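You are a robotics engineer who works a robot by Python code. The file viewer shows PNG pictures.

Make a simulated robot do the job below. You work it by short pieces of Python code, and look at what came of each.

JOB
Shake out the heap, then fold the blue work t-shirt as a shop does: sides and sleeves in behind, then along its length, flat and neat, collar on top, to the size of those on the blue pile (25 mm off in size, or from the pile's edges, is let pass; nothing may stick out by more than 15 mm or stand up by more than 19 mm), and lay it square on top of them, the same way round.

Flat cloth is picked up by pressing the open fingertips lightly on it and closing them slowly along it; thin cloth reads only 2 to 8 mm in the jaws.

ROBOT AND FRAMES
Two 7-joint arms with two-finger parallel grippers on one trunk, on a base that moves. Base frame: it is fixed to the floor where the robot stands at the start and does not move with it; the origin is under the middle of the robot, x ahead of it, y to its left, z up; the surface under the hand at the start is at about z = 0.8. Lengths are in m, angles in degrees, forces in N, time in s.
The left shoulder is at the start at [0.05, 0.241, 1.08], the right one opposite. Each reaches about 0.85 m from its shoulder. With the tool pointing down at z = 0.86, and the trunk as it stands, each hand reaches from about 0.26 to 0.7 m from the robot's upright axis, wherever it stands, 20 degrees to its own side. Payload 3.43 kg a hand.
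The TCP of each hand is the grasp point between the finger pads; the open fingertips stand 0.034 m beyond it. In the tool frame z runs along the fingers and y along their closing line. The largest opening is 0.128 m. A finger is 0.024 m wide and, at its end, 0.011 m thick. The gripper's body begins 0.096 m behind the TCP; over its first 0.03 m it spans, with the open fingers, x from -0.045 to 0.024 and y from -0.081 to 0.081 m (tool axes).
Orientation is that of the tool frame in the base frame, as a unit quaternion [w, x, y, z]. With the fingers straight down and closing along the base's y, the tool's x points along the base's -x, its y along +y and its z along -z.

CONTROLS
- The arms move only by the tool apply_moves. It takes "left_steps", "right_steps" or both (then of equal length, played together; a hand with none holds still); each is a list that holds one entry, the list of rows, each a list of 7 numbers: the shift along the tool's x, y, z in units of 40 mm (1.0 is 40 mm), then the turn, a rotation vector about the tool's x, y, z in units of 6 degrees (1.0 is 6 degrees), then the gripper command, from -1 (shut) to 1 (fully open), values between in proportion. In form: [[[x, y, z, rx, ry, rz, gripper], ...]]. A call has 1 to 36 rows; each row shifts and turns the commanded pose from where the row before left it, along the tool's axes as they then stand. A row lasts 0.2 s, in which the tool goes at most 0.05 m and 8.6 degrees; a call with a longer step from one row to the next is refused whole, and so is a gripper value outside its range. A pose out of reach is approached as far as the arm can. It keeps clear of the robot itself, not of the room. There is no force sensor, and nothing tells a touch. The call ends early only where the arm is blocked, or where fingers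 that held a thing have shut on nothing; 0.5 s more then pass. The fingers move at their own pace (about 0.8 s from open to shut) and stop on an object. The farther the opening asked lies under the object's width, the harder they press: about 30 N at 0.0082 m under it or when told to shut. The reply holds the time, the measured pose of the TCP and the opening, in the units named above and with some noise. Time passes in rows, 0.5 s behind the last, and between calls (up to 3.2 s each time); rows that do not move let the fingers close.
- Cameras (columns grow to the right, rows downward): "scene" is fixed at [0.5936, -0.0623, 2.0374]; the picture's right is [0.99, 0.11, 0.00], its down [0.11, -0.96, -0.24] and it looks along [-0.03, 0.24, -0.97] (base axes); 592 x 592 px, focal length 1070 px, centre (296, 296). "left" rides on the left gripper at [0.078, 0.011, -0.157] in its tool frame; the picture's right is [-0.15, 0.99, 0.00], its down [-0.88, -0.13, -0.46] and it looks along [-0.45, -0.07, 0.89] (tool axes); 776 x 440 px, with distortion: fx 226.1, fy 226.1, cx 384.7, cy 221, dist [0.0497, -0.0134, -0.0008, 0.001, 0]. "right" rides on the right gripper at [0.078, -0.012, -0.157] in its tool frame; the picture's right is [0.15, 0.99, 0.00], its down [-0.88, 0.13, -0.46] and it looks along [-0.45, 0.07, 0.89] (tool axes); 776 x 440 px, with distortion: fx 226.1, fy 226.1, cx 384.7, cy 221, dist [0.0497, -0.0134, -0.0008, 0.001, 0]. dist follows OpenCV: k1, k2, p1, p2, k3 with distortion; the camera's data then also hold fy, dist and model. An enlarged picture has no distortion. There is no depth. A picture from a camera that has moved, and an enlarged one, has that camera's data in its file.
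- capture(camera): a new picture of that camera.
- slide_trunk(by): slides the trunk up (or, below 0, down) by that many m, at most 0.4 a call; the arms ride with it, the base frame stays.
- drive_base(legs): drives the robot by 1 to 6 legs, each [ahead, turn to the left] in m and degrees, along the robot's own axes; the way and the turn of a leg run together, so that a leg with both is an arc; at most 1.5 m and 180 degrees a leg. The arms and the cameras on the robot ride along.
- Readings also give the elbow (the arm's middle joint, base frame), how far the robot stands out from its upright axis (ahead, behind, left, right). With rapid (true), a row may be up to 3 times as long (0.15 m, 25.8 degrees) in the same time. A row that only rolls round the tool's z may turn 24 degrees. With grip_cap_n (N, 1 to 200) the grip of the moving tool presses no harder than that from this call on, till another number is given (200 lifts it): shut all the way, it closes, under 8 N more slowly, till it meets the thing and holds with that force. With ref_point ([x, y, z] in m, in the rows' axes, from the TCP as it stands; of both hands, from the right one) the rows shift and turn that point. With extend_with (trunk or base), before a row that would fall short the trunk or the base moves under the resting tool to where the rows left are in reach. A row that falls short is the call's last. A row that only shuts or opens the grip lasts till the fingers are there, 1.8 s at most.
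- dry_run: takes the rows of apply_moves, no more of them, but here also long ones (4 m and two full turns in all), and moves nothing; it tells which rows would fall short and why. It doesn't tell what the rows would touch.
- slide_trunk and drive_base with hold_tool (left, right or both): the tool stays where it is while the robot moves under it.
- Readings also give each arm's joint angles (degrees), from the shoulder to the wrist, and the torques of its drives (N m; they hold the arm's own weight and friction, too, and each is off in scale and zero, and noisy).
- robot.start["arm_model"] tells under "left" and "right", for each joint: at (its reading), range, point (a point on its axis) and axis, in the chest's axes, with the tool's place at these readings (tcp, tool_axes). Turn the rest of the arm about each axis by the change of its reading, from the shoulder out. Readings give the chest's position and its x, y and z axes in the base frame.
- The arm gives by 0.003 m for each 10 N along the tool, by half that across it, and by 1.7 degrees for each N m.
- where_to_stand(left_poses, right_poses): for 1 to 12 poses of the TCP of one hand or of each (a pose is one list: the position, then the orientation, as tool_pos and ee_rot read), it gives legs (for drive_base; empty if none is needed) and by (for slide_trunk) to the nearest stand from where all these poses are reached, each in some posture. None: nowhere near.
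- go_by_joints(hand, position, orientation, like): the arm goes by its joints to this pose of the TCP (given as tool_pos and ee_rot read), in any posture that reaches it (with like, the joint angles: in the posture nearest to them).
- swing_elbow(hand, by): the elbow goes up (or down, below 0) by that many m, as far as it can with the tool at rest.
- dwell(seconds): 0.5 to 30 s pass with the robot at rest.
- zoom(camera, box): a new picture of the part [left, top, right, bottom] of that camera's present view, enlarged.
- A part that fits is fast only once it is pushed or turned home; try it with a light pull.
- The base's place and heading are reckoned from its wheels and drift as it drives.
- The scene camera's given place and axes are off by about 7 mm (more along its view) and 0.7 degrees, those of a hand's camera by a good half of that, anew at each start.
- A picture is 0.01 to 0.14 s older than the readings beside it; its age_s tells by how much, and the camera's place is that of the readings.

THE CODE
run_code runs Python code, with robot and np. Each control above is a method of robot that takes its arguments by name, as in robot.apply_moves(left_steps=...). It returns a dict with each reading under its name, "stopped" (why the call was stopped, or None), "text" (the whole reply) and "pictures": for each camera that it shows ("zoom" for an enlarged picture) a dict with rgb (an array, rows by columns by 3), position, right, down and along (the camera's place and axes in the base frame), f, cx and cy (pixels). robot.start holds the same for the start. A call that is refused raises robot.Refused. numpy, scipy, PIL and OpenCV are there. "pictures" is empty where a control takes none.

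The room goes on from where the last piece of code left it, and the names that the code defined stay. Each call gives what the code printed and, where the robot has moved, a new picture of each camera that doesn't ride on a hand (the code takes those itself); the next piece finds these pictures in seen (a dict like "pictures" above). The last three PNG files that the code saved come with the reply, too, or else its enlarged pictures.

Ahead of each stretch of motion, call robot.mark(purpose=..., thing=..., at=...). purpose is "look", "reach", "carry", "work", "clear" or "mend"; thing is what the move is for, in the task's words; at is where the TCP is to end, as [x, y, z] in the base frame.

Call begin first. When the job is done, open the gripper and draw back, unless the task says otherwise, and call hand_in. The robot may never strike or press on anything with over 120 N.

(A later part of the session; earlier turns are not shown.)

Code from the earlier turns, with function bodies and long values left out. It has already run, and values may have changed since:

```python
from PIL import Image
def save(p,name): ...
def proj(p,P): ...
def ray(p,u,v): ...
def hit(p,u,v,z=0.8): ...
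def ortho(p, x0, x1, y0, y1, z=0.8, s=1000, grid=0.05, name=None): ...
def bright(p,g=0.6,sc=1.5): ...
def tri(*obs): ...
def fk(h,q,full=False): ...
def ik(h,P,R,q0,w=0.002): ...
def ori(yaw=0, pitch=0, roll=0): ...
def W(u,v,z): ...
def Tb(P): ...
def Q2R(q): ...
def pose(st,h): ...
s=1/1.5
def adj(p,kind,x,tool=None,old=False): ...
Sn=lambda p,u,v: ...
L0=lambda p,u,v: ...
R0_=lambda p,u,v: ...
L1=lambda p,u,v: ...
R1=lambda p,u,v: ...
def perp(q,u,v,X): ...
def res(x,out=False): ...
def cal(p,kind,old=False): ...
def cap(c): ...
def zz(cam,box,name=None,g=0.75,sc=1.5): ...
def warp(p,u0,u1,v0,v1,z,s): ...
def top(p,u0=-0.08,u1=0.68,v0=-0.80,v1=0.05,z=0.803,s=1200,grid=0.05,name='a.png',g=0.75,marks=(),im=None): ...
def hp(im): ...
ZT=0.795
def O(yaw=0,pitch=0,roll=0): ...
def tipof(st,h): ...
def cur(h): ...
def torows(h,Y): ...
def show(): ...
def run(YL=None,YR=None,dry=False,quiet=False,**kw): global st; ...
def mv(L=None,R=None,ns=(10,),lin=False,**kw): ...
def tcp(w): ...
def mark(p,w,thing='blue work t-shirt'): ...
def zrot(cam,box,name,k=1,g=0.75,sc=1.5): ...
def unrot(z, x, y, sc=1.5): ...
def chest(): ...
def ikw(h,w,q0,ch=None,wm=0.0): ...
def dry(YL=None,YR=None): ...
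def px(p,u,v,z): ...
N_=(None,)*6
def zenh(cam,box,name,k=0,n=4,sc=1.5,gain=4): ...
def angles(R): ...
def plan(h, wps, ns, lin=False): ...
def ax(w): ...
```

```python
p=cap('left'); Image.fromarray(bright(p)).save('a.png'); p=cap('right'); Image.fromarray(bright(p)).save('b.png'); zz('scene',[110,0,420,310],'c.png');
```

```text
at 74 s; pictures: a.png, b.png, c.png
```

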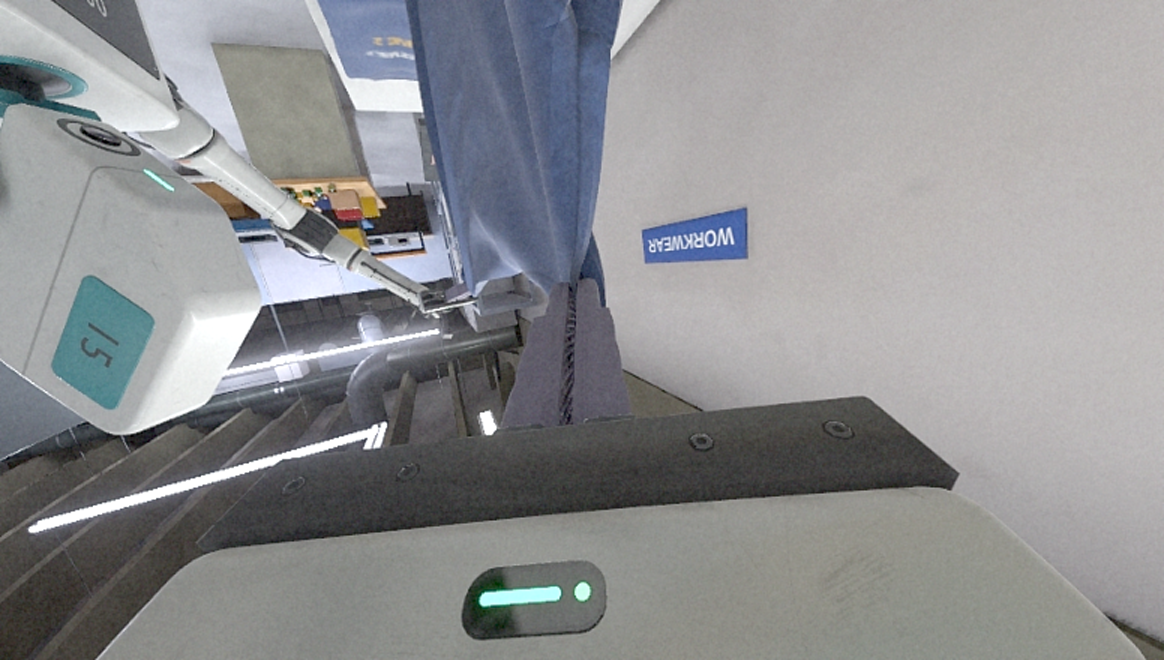

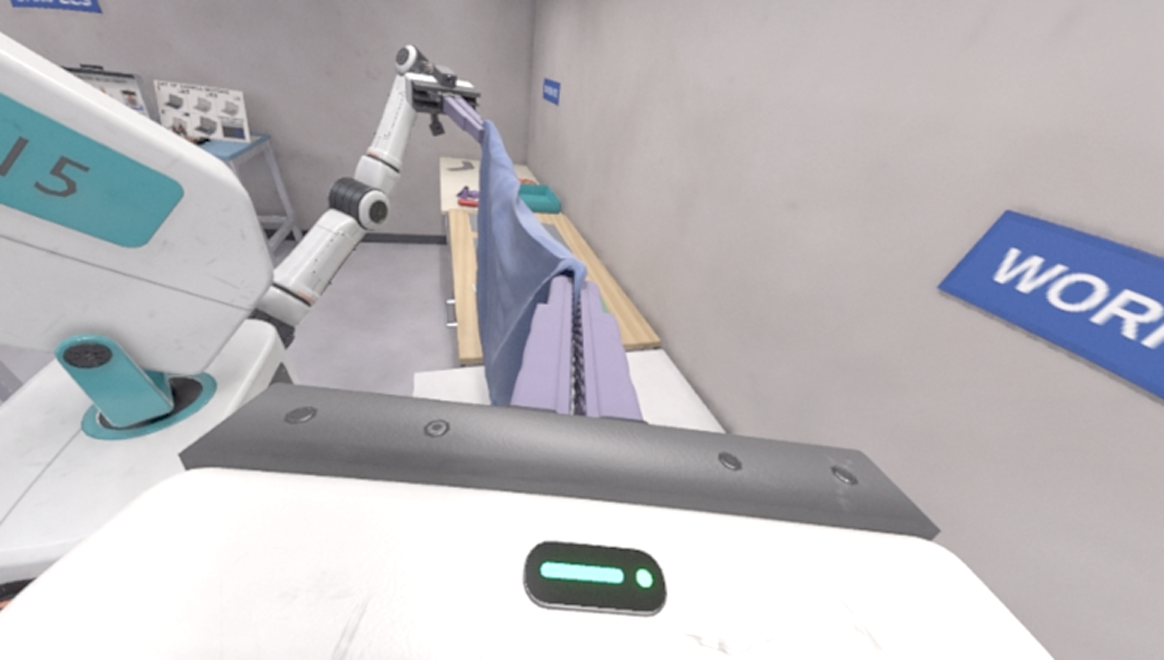

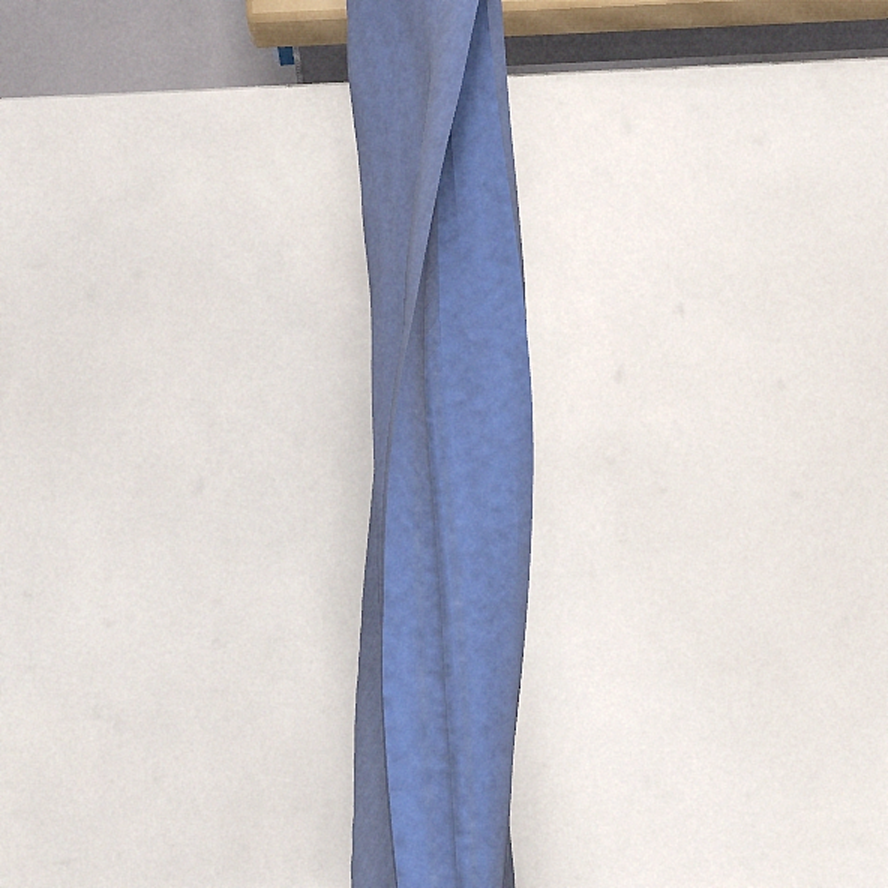

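```python
VL,VR=-0.080,-0.672
Ls=[(0.17,VL,1.43,-45,92,0,0)]; Rs_=[(0.17,VR,1.43,-125,-90,0,0)]
print('spread',dry(plan('left',Ls,(5,)),plan('right',Rs_,(5,))))
for ub in (-0.04,-0.02,0.0):
  for (ly,lp),(ry,rp) in [((-45,105),(-125,-105)),((-60,110),(-110,-110)),((-60,90),(-110,-90))]:
    Lw=[(0.15,VL,1.43,-45,95,0,0),(ub,VL,1.39,ly,lp,0,0),(ub,VL,1.24,ly,lp-15,0,0),(0.25,VL,1.07,-30,62,0,0),(0.535,VL,0.84,-8,46,0,0)]
    Rw=[(0.15,VR,1.43,-125,-92,0,0),(ub,VR,1.39,ry,rp,0,0),(ub,VR,1.24,ry,rp+15,0,0),(0.25,VR,1.07,-100,-45,30,0),(0.56,VR,0.84,-90,0,47,0)]
    ns=(5,6,4,10,11)
    print(ub,ly,lp,dry(plan('left',Lw,ns),plan('right',Rw,ns)).replace('another posture of the arm reaches the last pose','').replace('with extend_with the robot looks for a place from which the rows are in reach',''))
```

```text
spread every row is in reach
-0.04 -45 105 every row is in reach
-0.04 -60 110 every row is in reach
-0.04 -60 90 every row is in reach
-0.02 -45 105 every row is in reach
-0.02 -60 110 every row is in reach
-0.02 -60 90 every row is in reach
0.0 -45 105 every row is in reach
0.0 -60 110 every row is in reach
0.0 -60 90 every row is in reach
at 74 s; pictures: scene
```

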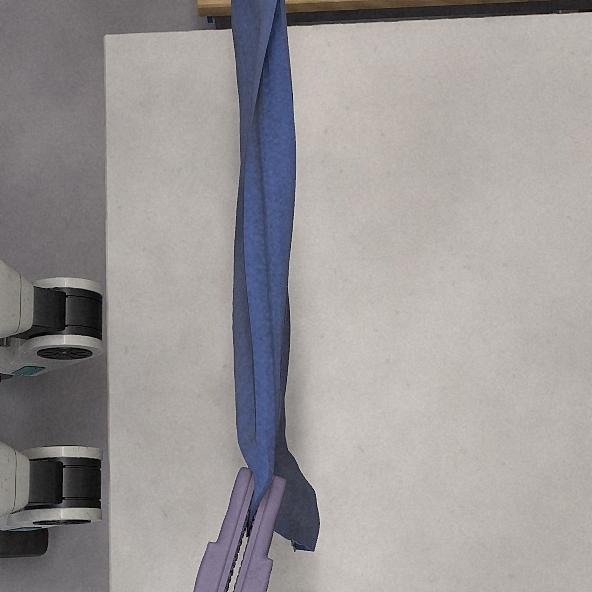

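```python
YL=plan('left',Ls,(5,)); YR=plan('right',Rs_,(5,))
fl=[(0,0.06),(0.03,-0.05),(0,0.06),(-0.03,-0.05),(0,0.05),(0,0),(0,0)]
YL=np.vstack([YL]+[YL[-1]+np.array([a,0,b,0,0,0,0]) for a,b in fl]); YR=np.vstack([YR]+[YR[-1]+np.array([a,0,b,0,0,0,0]) for a,b in fl])
t=dry(YL,YR); print(t)
if t.startswith('every'):
    mark('work',Ls[0]); run(YL,YR,rapid=True,grip_cap_n=200)
    p=cap('left'); Image.fromarray(bright(p)).save('a.png'); zz('right',[230,40,480,270],'b.png')
```

```text
every row is in reach
left tip [ 0.1731 -0.0804  1.4297] ang [-45.4  92.   -0. ] gap 0.0024 err [ 3.3  0.2 -0.3] q [111.9, 70.9, -39.8, 84.3, 120.6, -70.8, -8.0] tq [10.48, -3.56, 3.64, -1.2, -0.12, 1.49, 0.1]
right tip [ 0.1699 -0.6731  1.43  ] ang [-125.2  -90.2   -0.3] gap 0.0034 err [-0.  -1.1 -0.1] q [149.5, 69.9, -95.2, 80.5, -29.6, 61.5, -24.7] tq [6.92, -8.09, 4.84, -2.42, 0.26, -1.07, -0.1]
t 77.6 chest [0.0895, 0.1403, 1.0794] stopped None
at 78 s; pictures: scene, a.png, b.png
```

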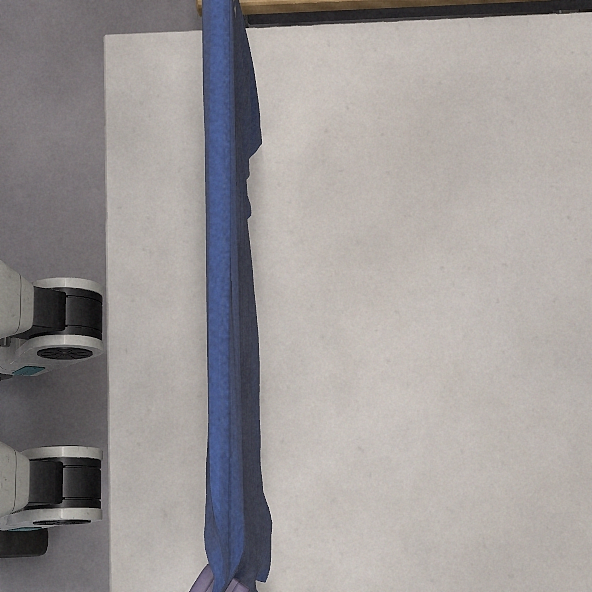

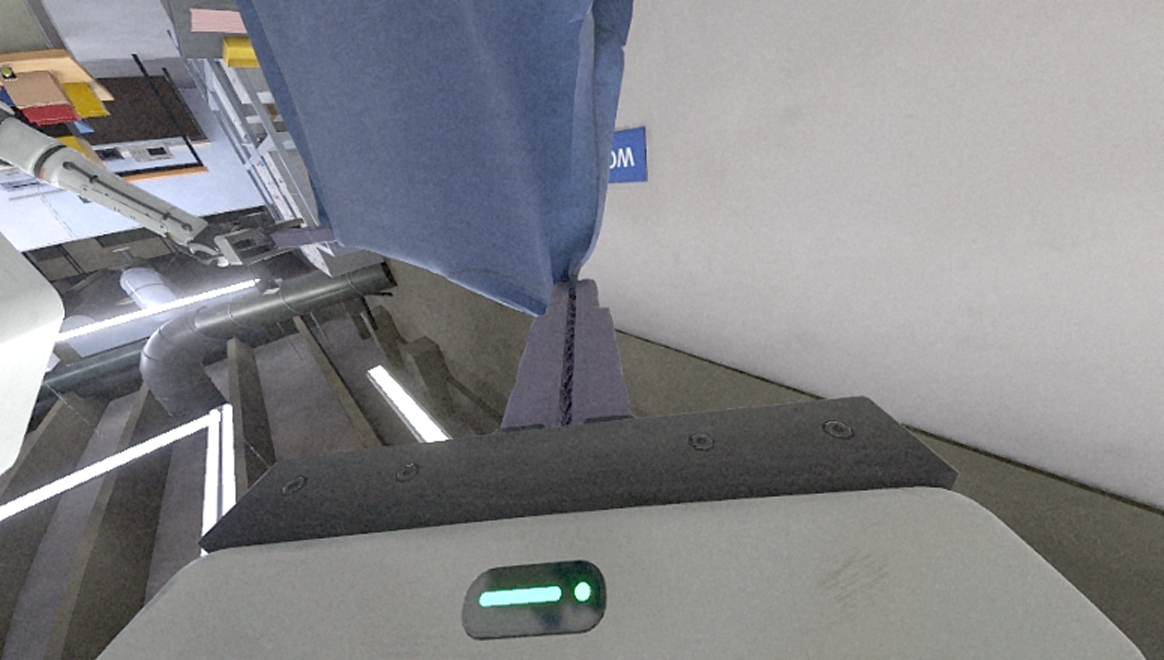

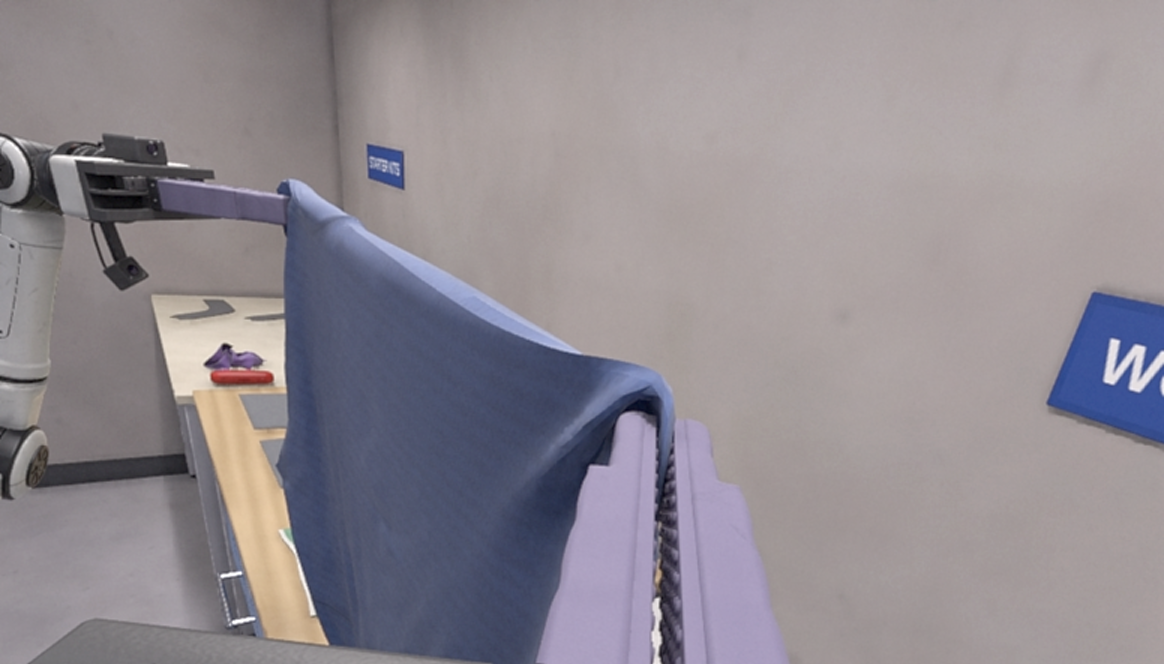

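```python
ub=-0.035
Lw=[(ub,VL,1.40,-55,98,0,0),(ub,VL,1.24,-55,85,0,0),(0.20,VL,1.10,-35,66,0,0),(0.47,VL,0.99,-12,52,0,0)]
Rw=[(ub,VR,1.42,-115,-98,0,0),(ub,VR,1.26,-115,-85,0,0),(0.215,VR,1.115,-103,-50,25,0),(0.49,VR,1.0,-92,-10,47,0)]
ns=(8,6,10,12)
t=dry(plan('left',Lw,ns),plan('right',Rw,ns)); print(t)
if t.startswith('every'):
    mark('work',Lw[-1]); mv(Lw,Rw,ns=ns)
    ps2=cap('scene'); top(ps2,z=0.80); save(cap('left'),'b.png'); save(cap('right'),'c.png')
```

```text
every row is in reach
left tip [ 0.4726 -0.0826  0.9887] ang [-12.3  51.9  -0.3] gap 0.0024 err [ 3.  -1.9 -1.2] q [96.6, 52.7, -86.4, 77.1, 78.5, -49.2, 17.4] tq [21.19, -0.77, 7.7, -0.66, -0.33, 0.93, 0.12]
right tip [ 0.4906 -0.6732  0.9993] ang [-92.3 -10.3  47.1] gap 0.0034 err [ 0.8 -1.2 -0.7] q [115.1, 37.5, -116.4, 67.1, -81.6, 42.0, -61.9] tq [17.09, -0.99, 6.26, -2.66, -0.49, -0.8, -0.1]
t 89.4 chest [0.0896, 0.1404, 1.08] stopped None
at 90 s; pictures: scene, a.png, b.png, c.png
```

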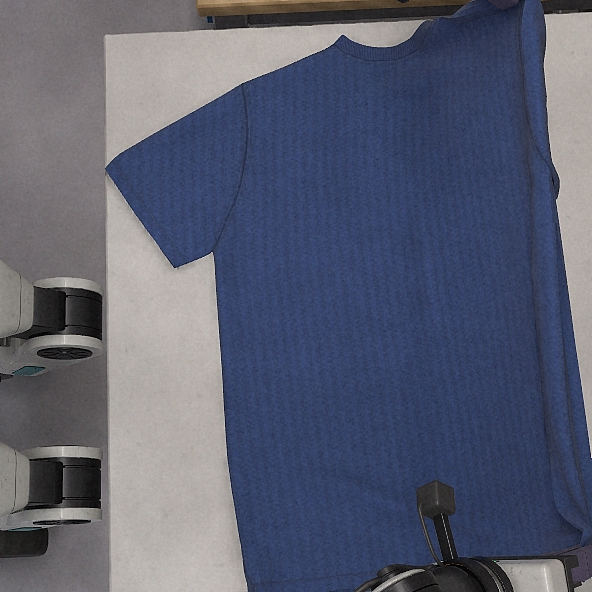

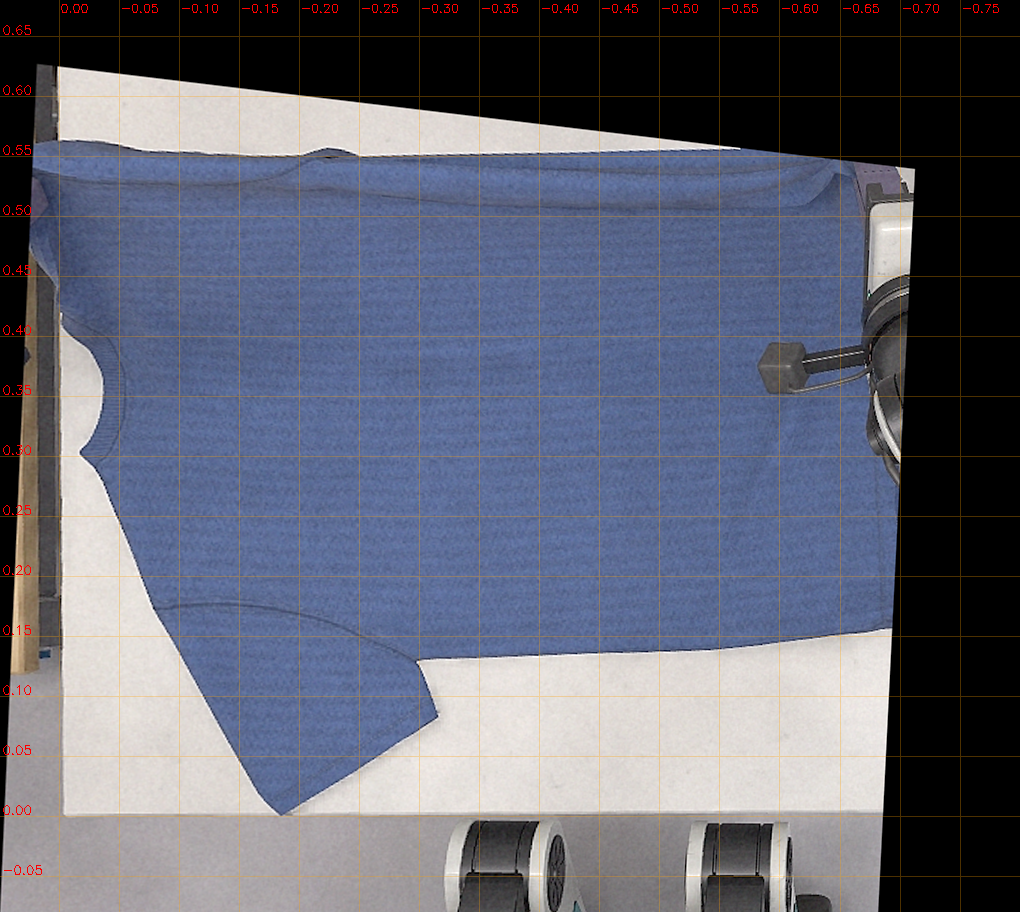

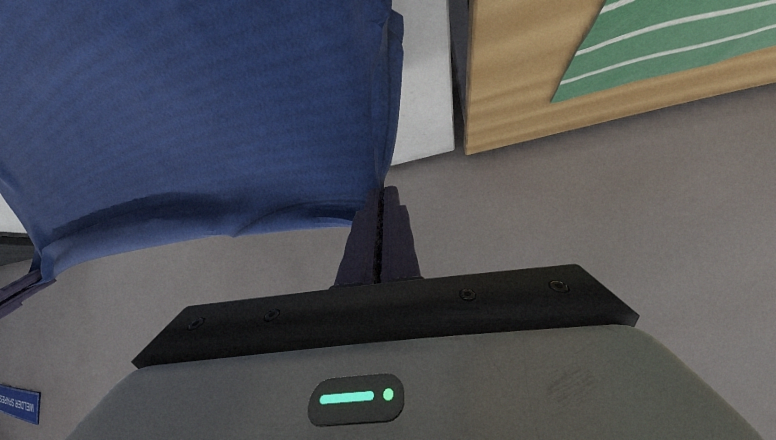

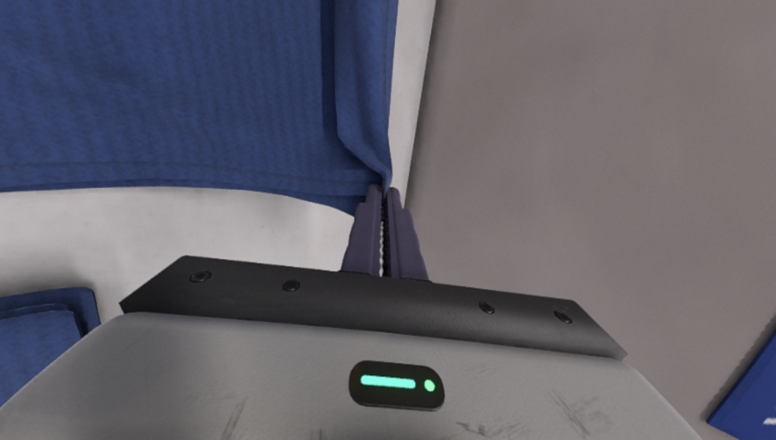

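```python
print('far table corner',Tb(hit(cap('left'),453,149,ZT)))
za=zz('scene',[200,400,400,592]); top(za,0.11,0.33,-0.72,-0.46,z=0.80,s=3600,grid=0.02,name='a.png')
zb=zz('scene',[100,20,400,320]); top(zb,-0.02,0.42,-0.38,0.01,z=0.80,s=2400,grid=0.02,name='b.png')
zz('left',[250,0,480,230],'c.png');
```

```text
far table corner [0.81717998 0.00145161 0.795     ]
at 90 s; pictures: a.png, b.png, c.png
```

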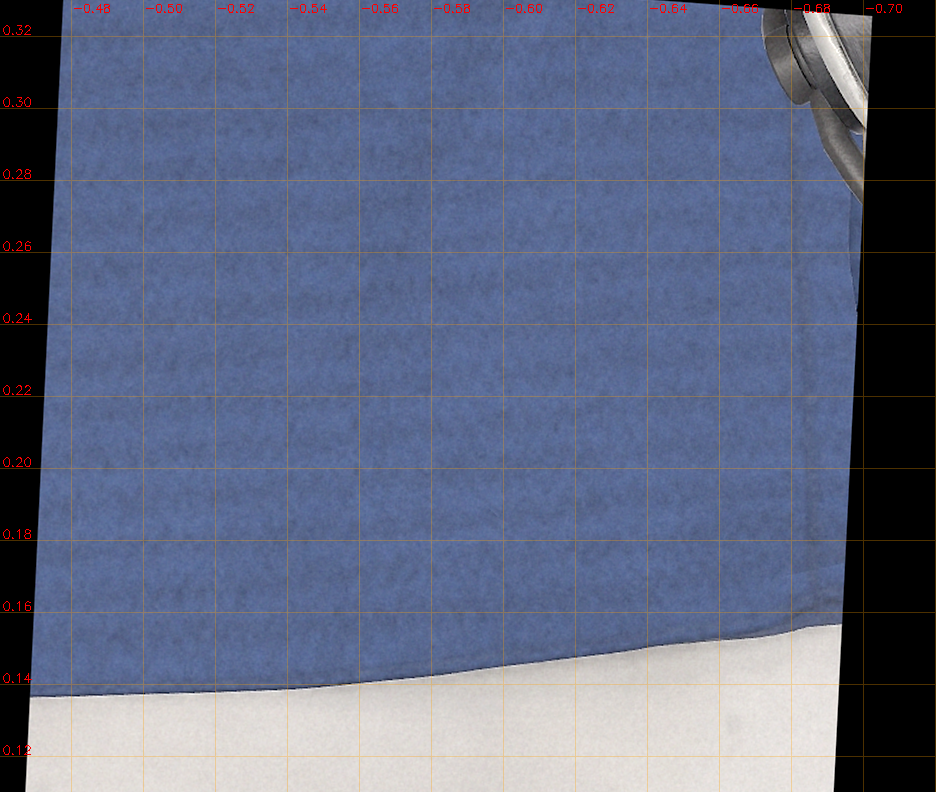

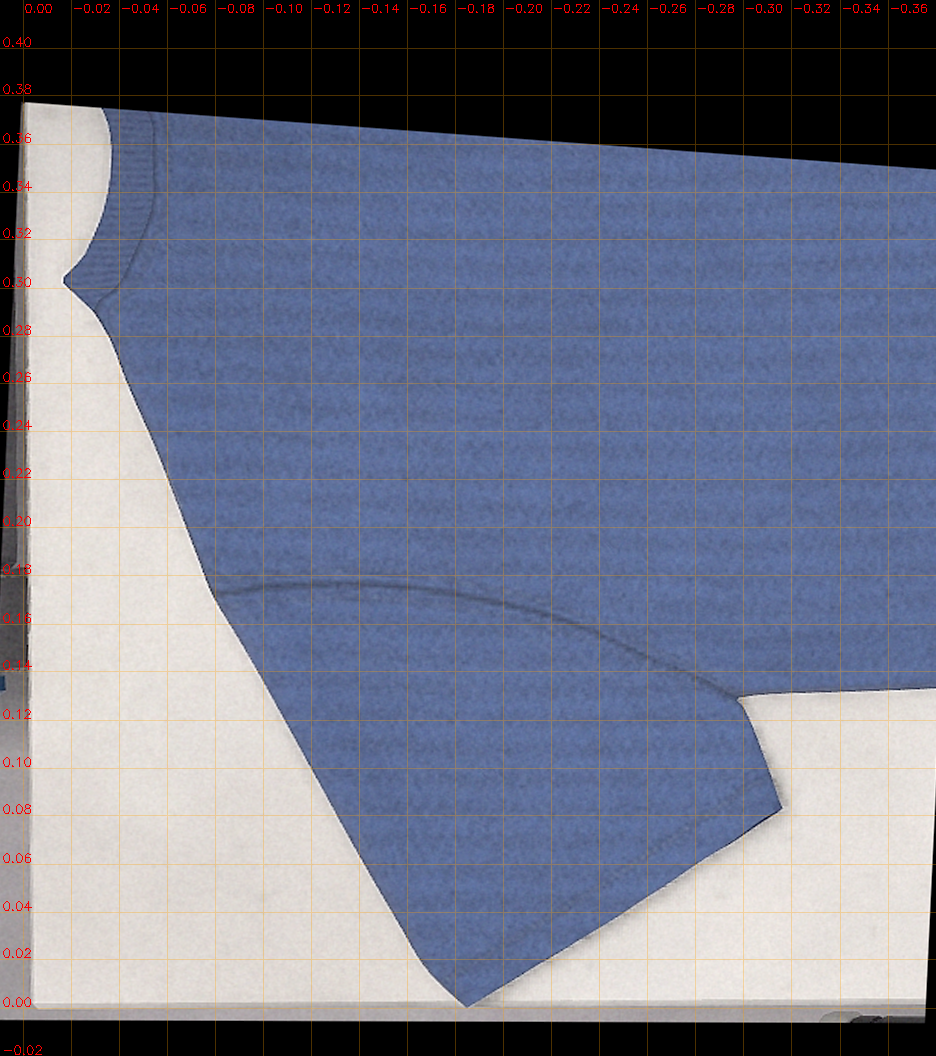

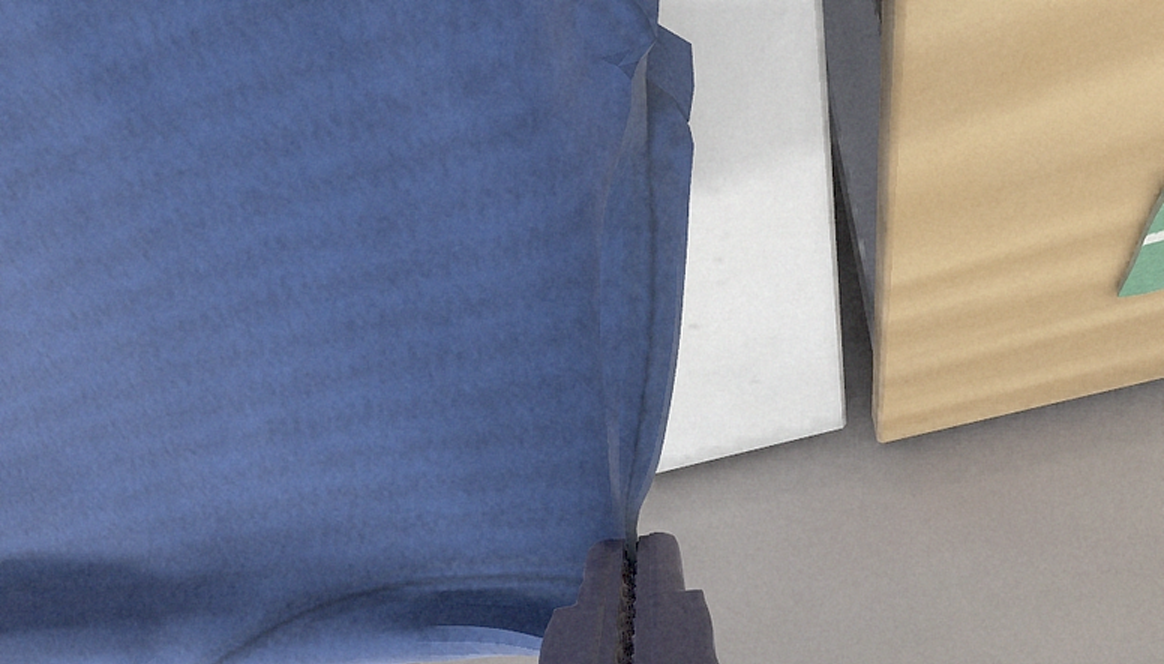

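```python
Lw=[(0.46,VL,0.962,-15,48,0,0),(0.385,VL,0.89,-25,38,0,0),(0.305,VL,0.826,-35,25,0,0)]
Rw=[(0.485,VR,0.975,-92,-10,47,0),(0.42,VR+0.002,0.905,-92,-10,45,0),(0.355,VR+0.003,0.85,-92,-10,42,0)]
ns=(3,6,6)
t=dry(plan('left',Lw,ns),plan('right',Rw,ns)); print(t)
if t.startswith('every'):
    mark('work',Lw[-1]); mv(Lw,Rw,ns=ns)
    ps2=cap('scene'); top(ps2,z=0.805); save(cap('left'),'b.png'); save(cap('right'),'c.png')
```

```text
every row is in reach
left tip [ 0.3069 -0.0808  0.8251] ang [-35.   25.1   0. ] gap 0.0024 err [ 1.9 -0.5 -0.9] q [90.4, 64.4, -92.4, 92.0, 93.3, -63.0, -7.5] tq [16.21, 0.03, 7.56, -0.08, -0.08, 0.47, 0.04]
right tip [ 0.3557 -0.6691  0.8497] ang [-92.7 -10.5  41.9] gap 0.0031 err [ 0.7 -0.1 -0.3] q [109.7, 56.5, -121.6, 104.5, -116.2, 39.1, -28.3] tq [13.22, -1.91, 7.35, -1.37, -0.43, -0.32, -0.21]
t 93.9 chest [0.0895, 0.1404, 1.08] stopped None
at 94 s; pictures: scene, a.png, b.png, c.png
```

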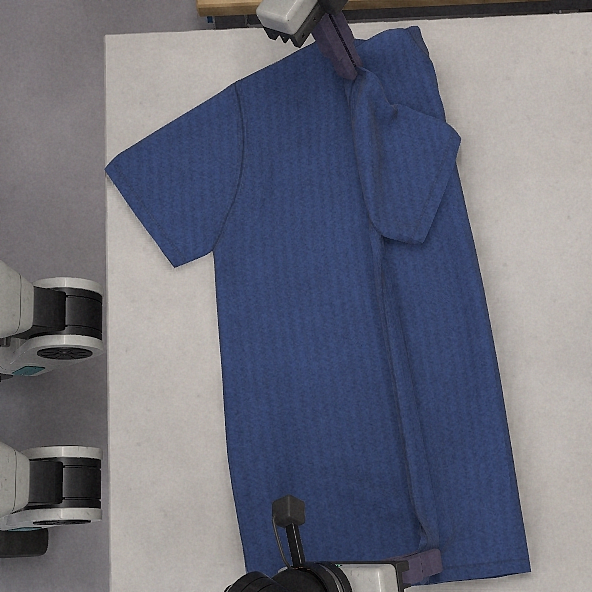

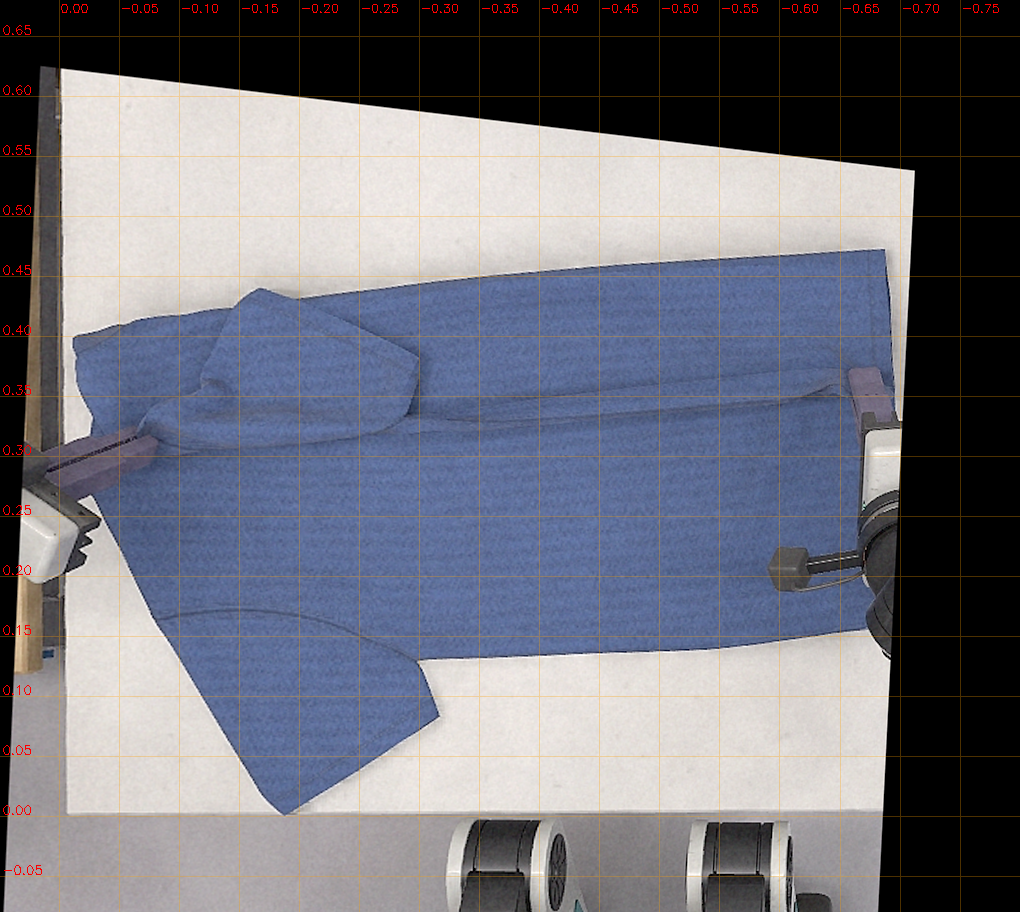

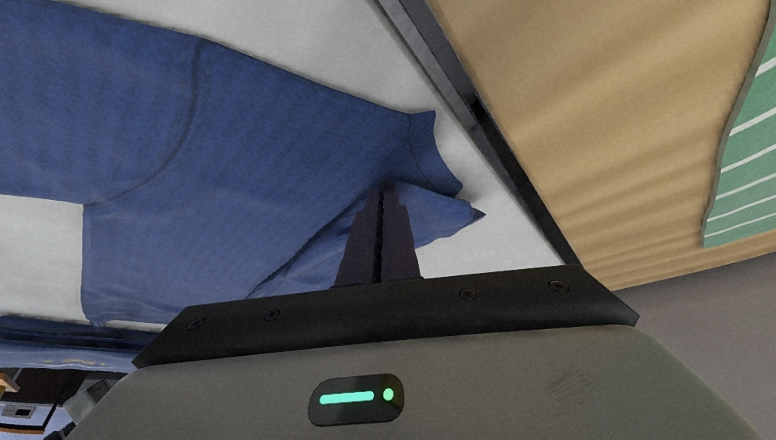

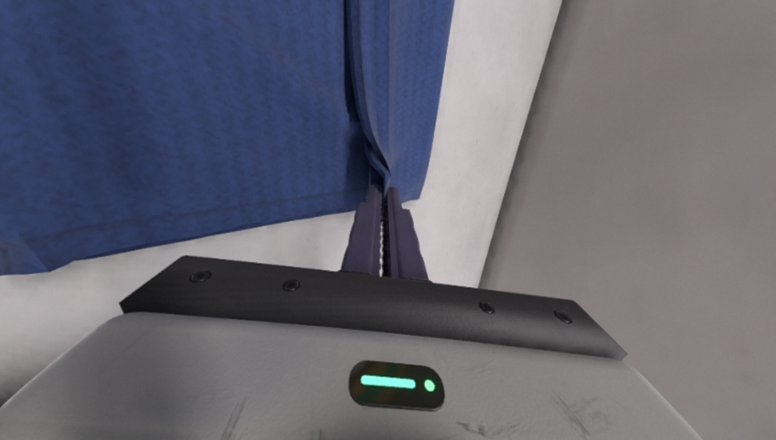

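```python
Lw=[N_+(0.025,),(0.305,-0.07,0.875,-28,25,0,0.05),(0.395,-0.16,0.885,0,25,0,0.06)]
ns=(2,3,6)
t=dry(plan('left',Lw,ns)); print(t)
mark('reach',(0.425,-0.168,0.815,0,25,0)); mv(Lw,None,ns=ns)
z22=zz('left',[270,90,500,280],'a.png'); z23=zz('scene',[350,70,540,260],'b.png'); top(cap('scene'),z=0.805,name='c.png');
```

```text
every row is in reach
left tip [ 0.3967 -0.1619  0.8839] ang [-0.3 24.7 -0.1] gap 0.0605 err [ 2.1 -1.4 -1. ] q [97.6, 38.3, -93.3, 77.2, 79.5, -73.7, 41.2] tq [21.28, -0.7, 6.91, -0.56, -0.29, 0.49, 0.1]
right tip [ 0.3557 -0.6692  0.8499] ang [-92.7 -10.5  41.9] gap 0.0031 err [ 0.7 -0.2 -0.1] q [109.7, 56.5, -121.6, 104.5, -116.3, 39.1, -28.3] tq [12.65, -1.53, 7.17, -1.36, -0.36, -0.44, -0.2]
t 97.1 chest [0.0895, 0.1403, 1.0802] stopped None
at 97 s; pictures: scene, a.png, b.png, c.png
```

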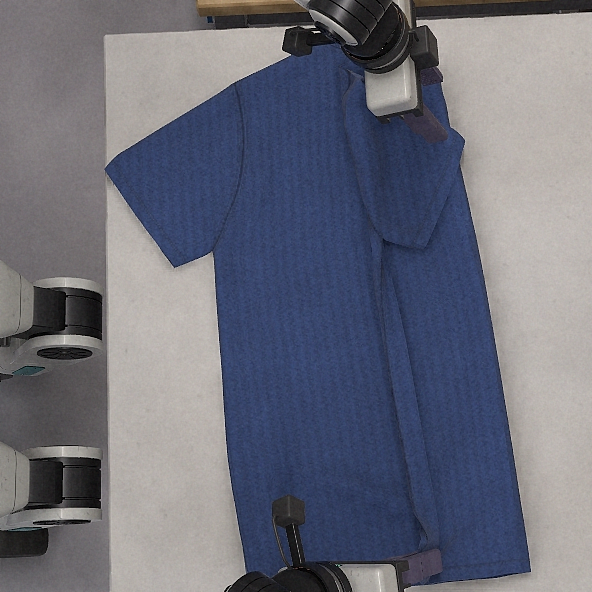

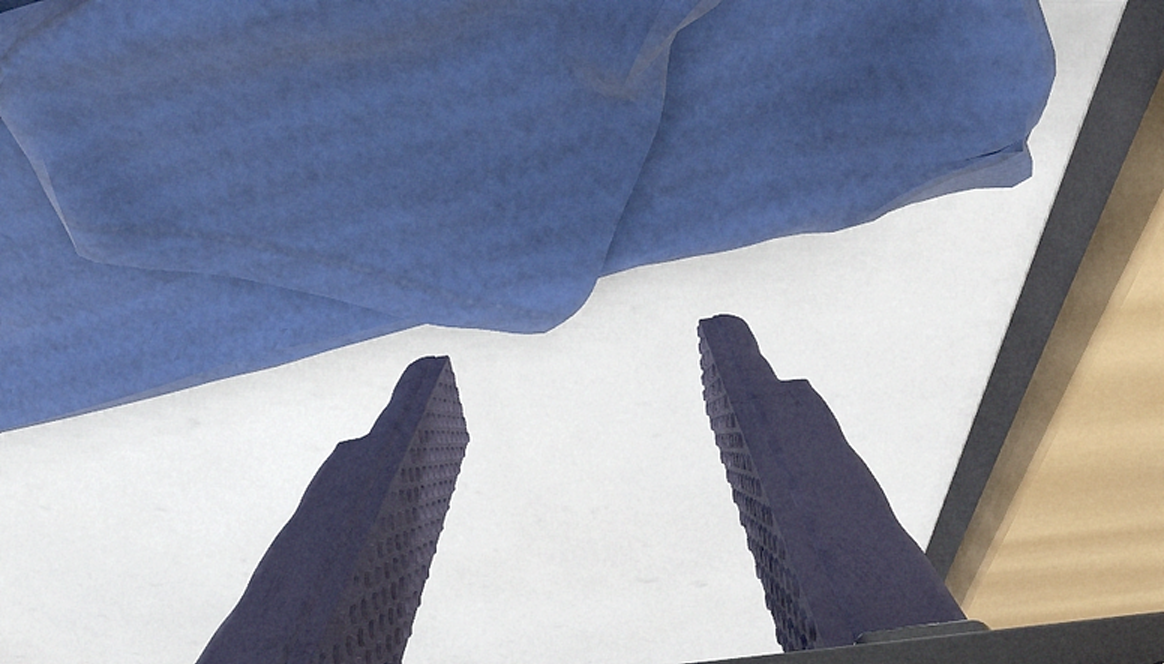

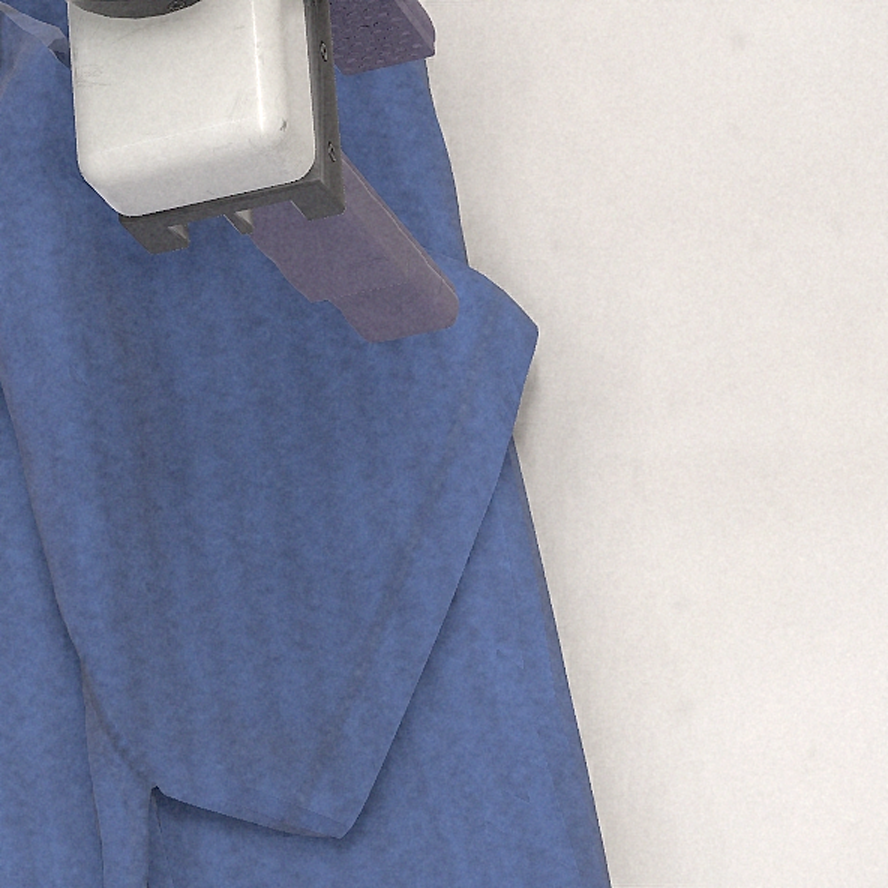

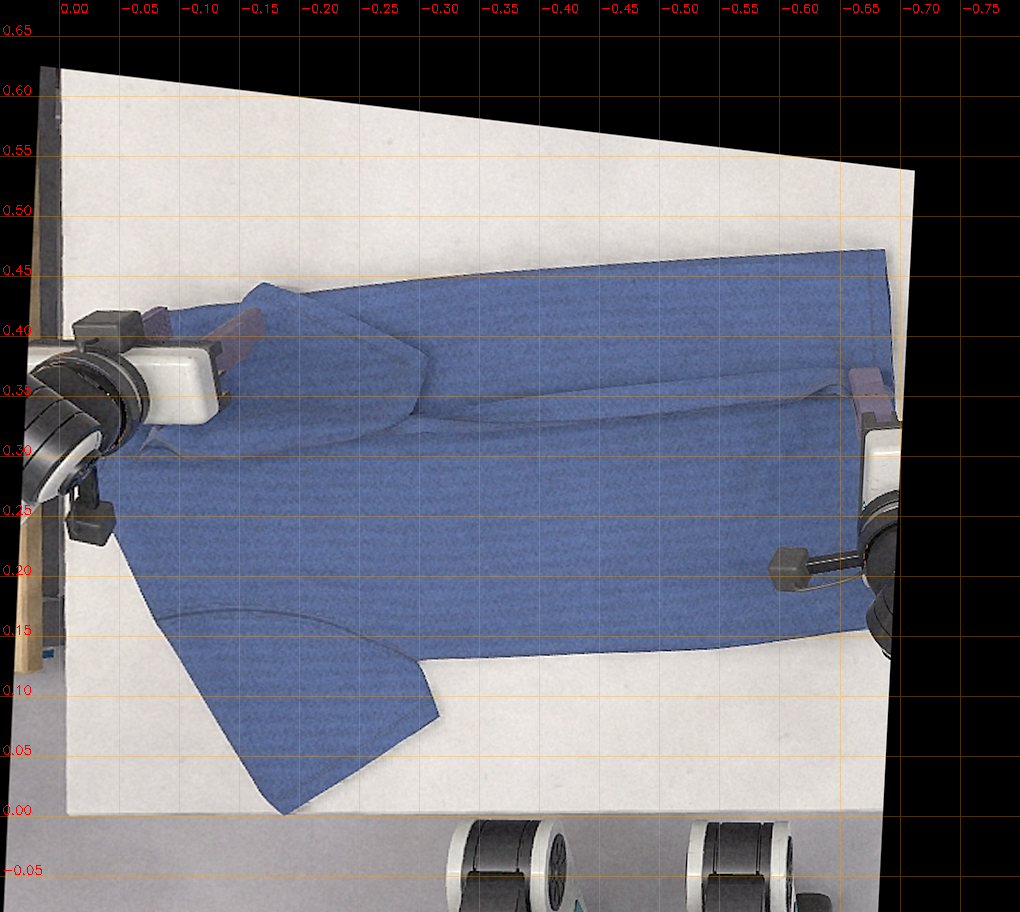

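```python
for nm,a,b in [('top corner',(546,333),(538,331)),('low corner',(78,254),(343,837))]:
    X,e=tri((z22,a[0]*s,a[1]*s),(z23,b[0]*s,b[1]*s)); print(nm,np.round(Tb(X),4),e)
for z in (0.805,0.815):
    print(z,[np.round(Tb(hit(z22,a*s,b*s,z)),3) for a,b in [(425,324),(598,278),(830,232)]],[np.round(Tb(hit(z23,a*s,b*s,z)),3) for a,b in [(513,437),(468,265),(428,65)]])
```

```text
top corner [ 0.4427 -0.1757  0.8159] [0.0007, 0.0007]
low corner [ 0.3816 -0.3105  0.8157] [0.0006, 0.0006]
0.805 [array([ 0.439, -0.22 ,  0.805]), array([ 0.43 , -0.155,  0.805]), array([ 0.426, -0.077,  0.805])] [array([ 0.436, -0.2  ,  0.805]), array([ 0.428, -0.151,  0.805]), array([ 0.423, -0.093,  0.805])]
0.815 [array([ 0.431, -0.216,  0.815]), array([ 0.422, -0.155,  0.815]), array([ 0.418, -0.08 ,  0.815])] [array([ 0.434, -0.204,  0.815]), array([ 0.427, -0.155,  0.815]), array([ 0.421, -0.098,  0.815])]
at 97 s; pictures: none, as the robot has not moved
```

```python
Lw=[(0.435,-0.178,0.84,4,19,0,0.064),(0.440,-0.178,0.804,5,18,0,0.064),N_+(0.0,),None]
ns=(3,3,6,2)
t=dry(plan('left',Lw,ns)); print(t)
if t.startswith('every'):
    mv(Lw,None,ns=ns); z22=zz('left',[270,90,500,280],'a.png'); z23=zz('scene',[350,70,540,260],'b.png')
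```

```text
every row is in reach
left tip [ 0.4415 -0.1799  0.8036] ang [ 4.5 18.1  0.1] gap 0.0037 err [ 1.7 -1.7 -0.4] q [90.0, 21.1, -95.0, 47.3, 83.5, -71.1, 33.2] tq [24.51, -0.21, 5.11, -0.53, -0.15, 0.28, 0.02]
right tip [ 0.3557 -0.6693  0.8501] ang [-92.7 -10.5  41.9] gap 0.0031 err [ 0.7 -0.3  0.1] q [109.8, 56.5, -121.6, 104.5, -116.2, 39.1, -28.4] tq [12.28, -2.41, 7.45, -1.44, -0.41, -0.32, -0.15]
t 102.2 chest [0.0894, 0.1404, 1.0799] stopped None
at 102 s; pictures: scene, a.png, b.png
```

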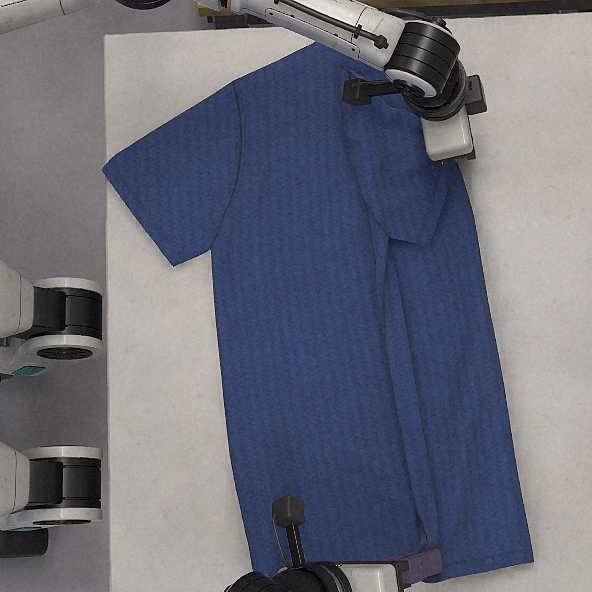

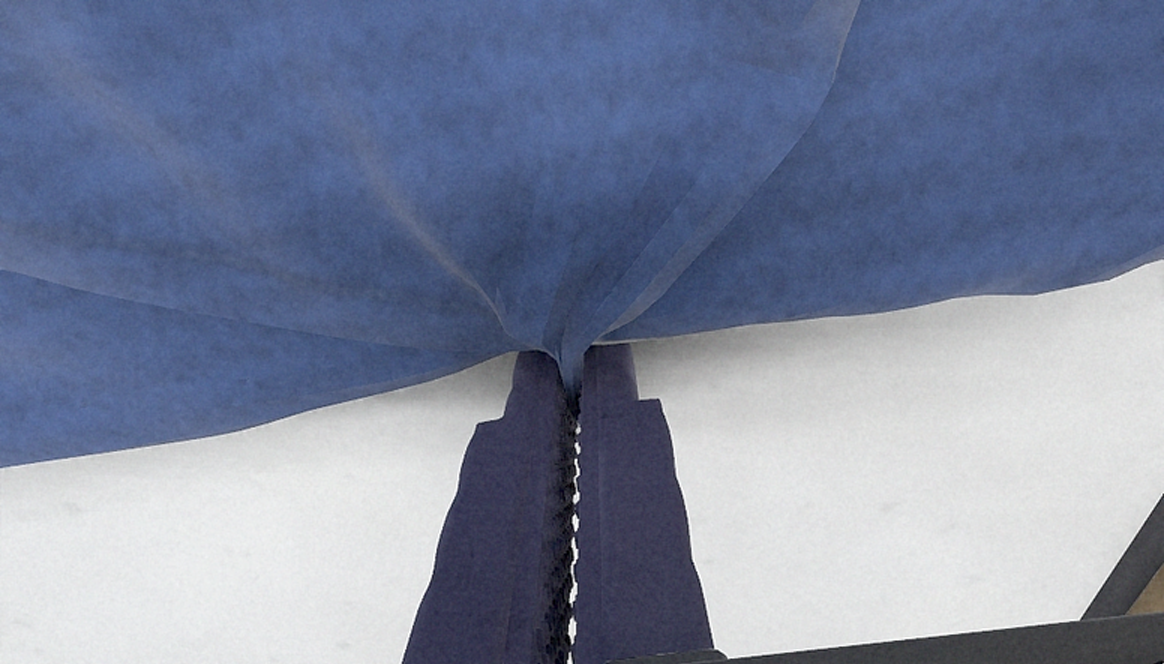

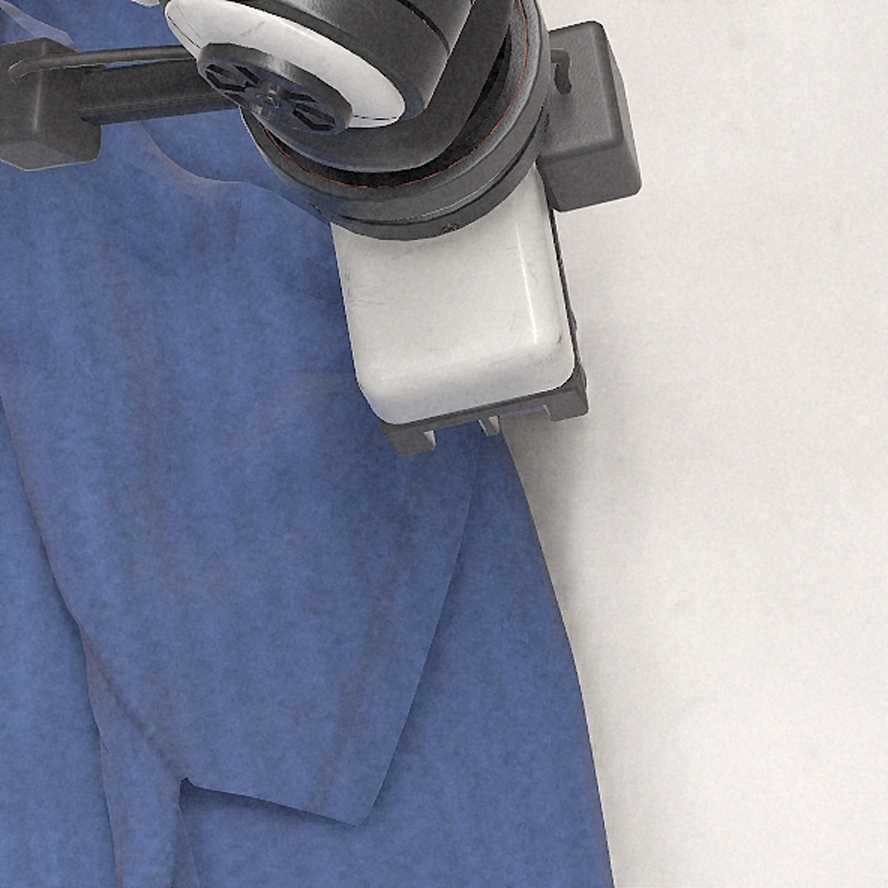

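```python
mark('work',(0.58,-0.18,0.96,0,50,0))
mv([(0.455,-0.178,0.86,4,24,0,0)],None,ns=(4,))
z22=zz('left',[230,40,540,280],'a.png'); z23=zz('scene',[330,20,570,260],'b.png')
```

```text
left tip [ 0.4566 -0.1803  0.859 ] ang [ 3.5 23.9 -0. ] gap 0.0037 err [ 2.  -1.9 -1. ] q [94.1, 23.8, -93.3, 52.7, 80.5, -71.0, 35.2] tq [24.44, -1.08, 5.77, -0.71, -0.17, 0.39, 0.03]
right tip [ 0.3558 -0.6695  0.8499] ang [-92.7 -10.5  41.9] gap 0.0031 err [ 0.8 -0.4 -0.1] q [109.8, 56.5, -121.6, 104.5, -116.2, 39.1, -28.4] tq [12.64, -2.36, 7.37, -1.48, -0.44, -0.35, -0.08]
t 103.5 chest [0.0896, 0.1403, 1.0799] stopped None
at 103 s; pictures: scene, a.png, b.png
```

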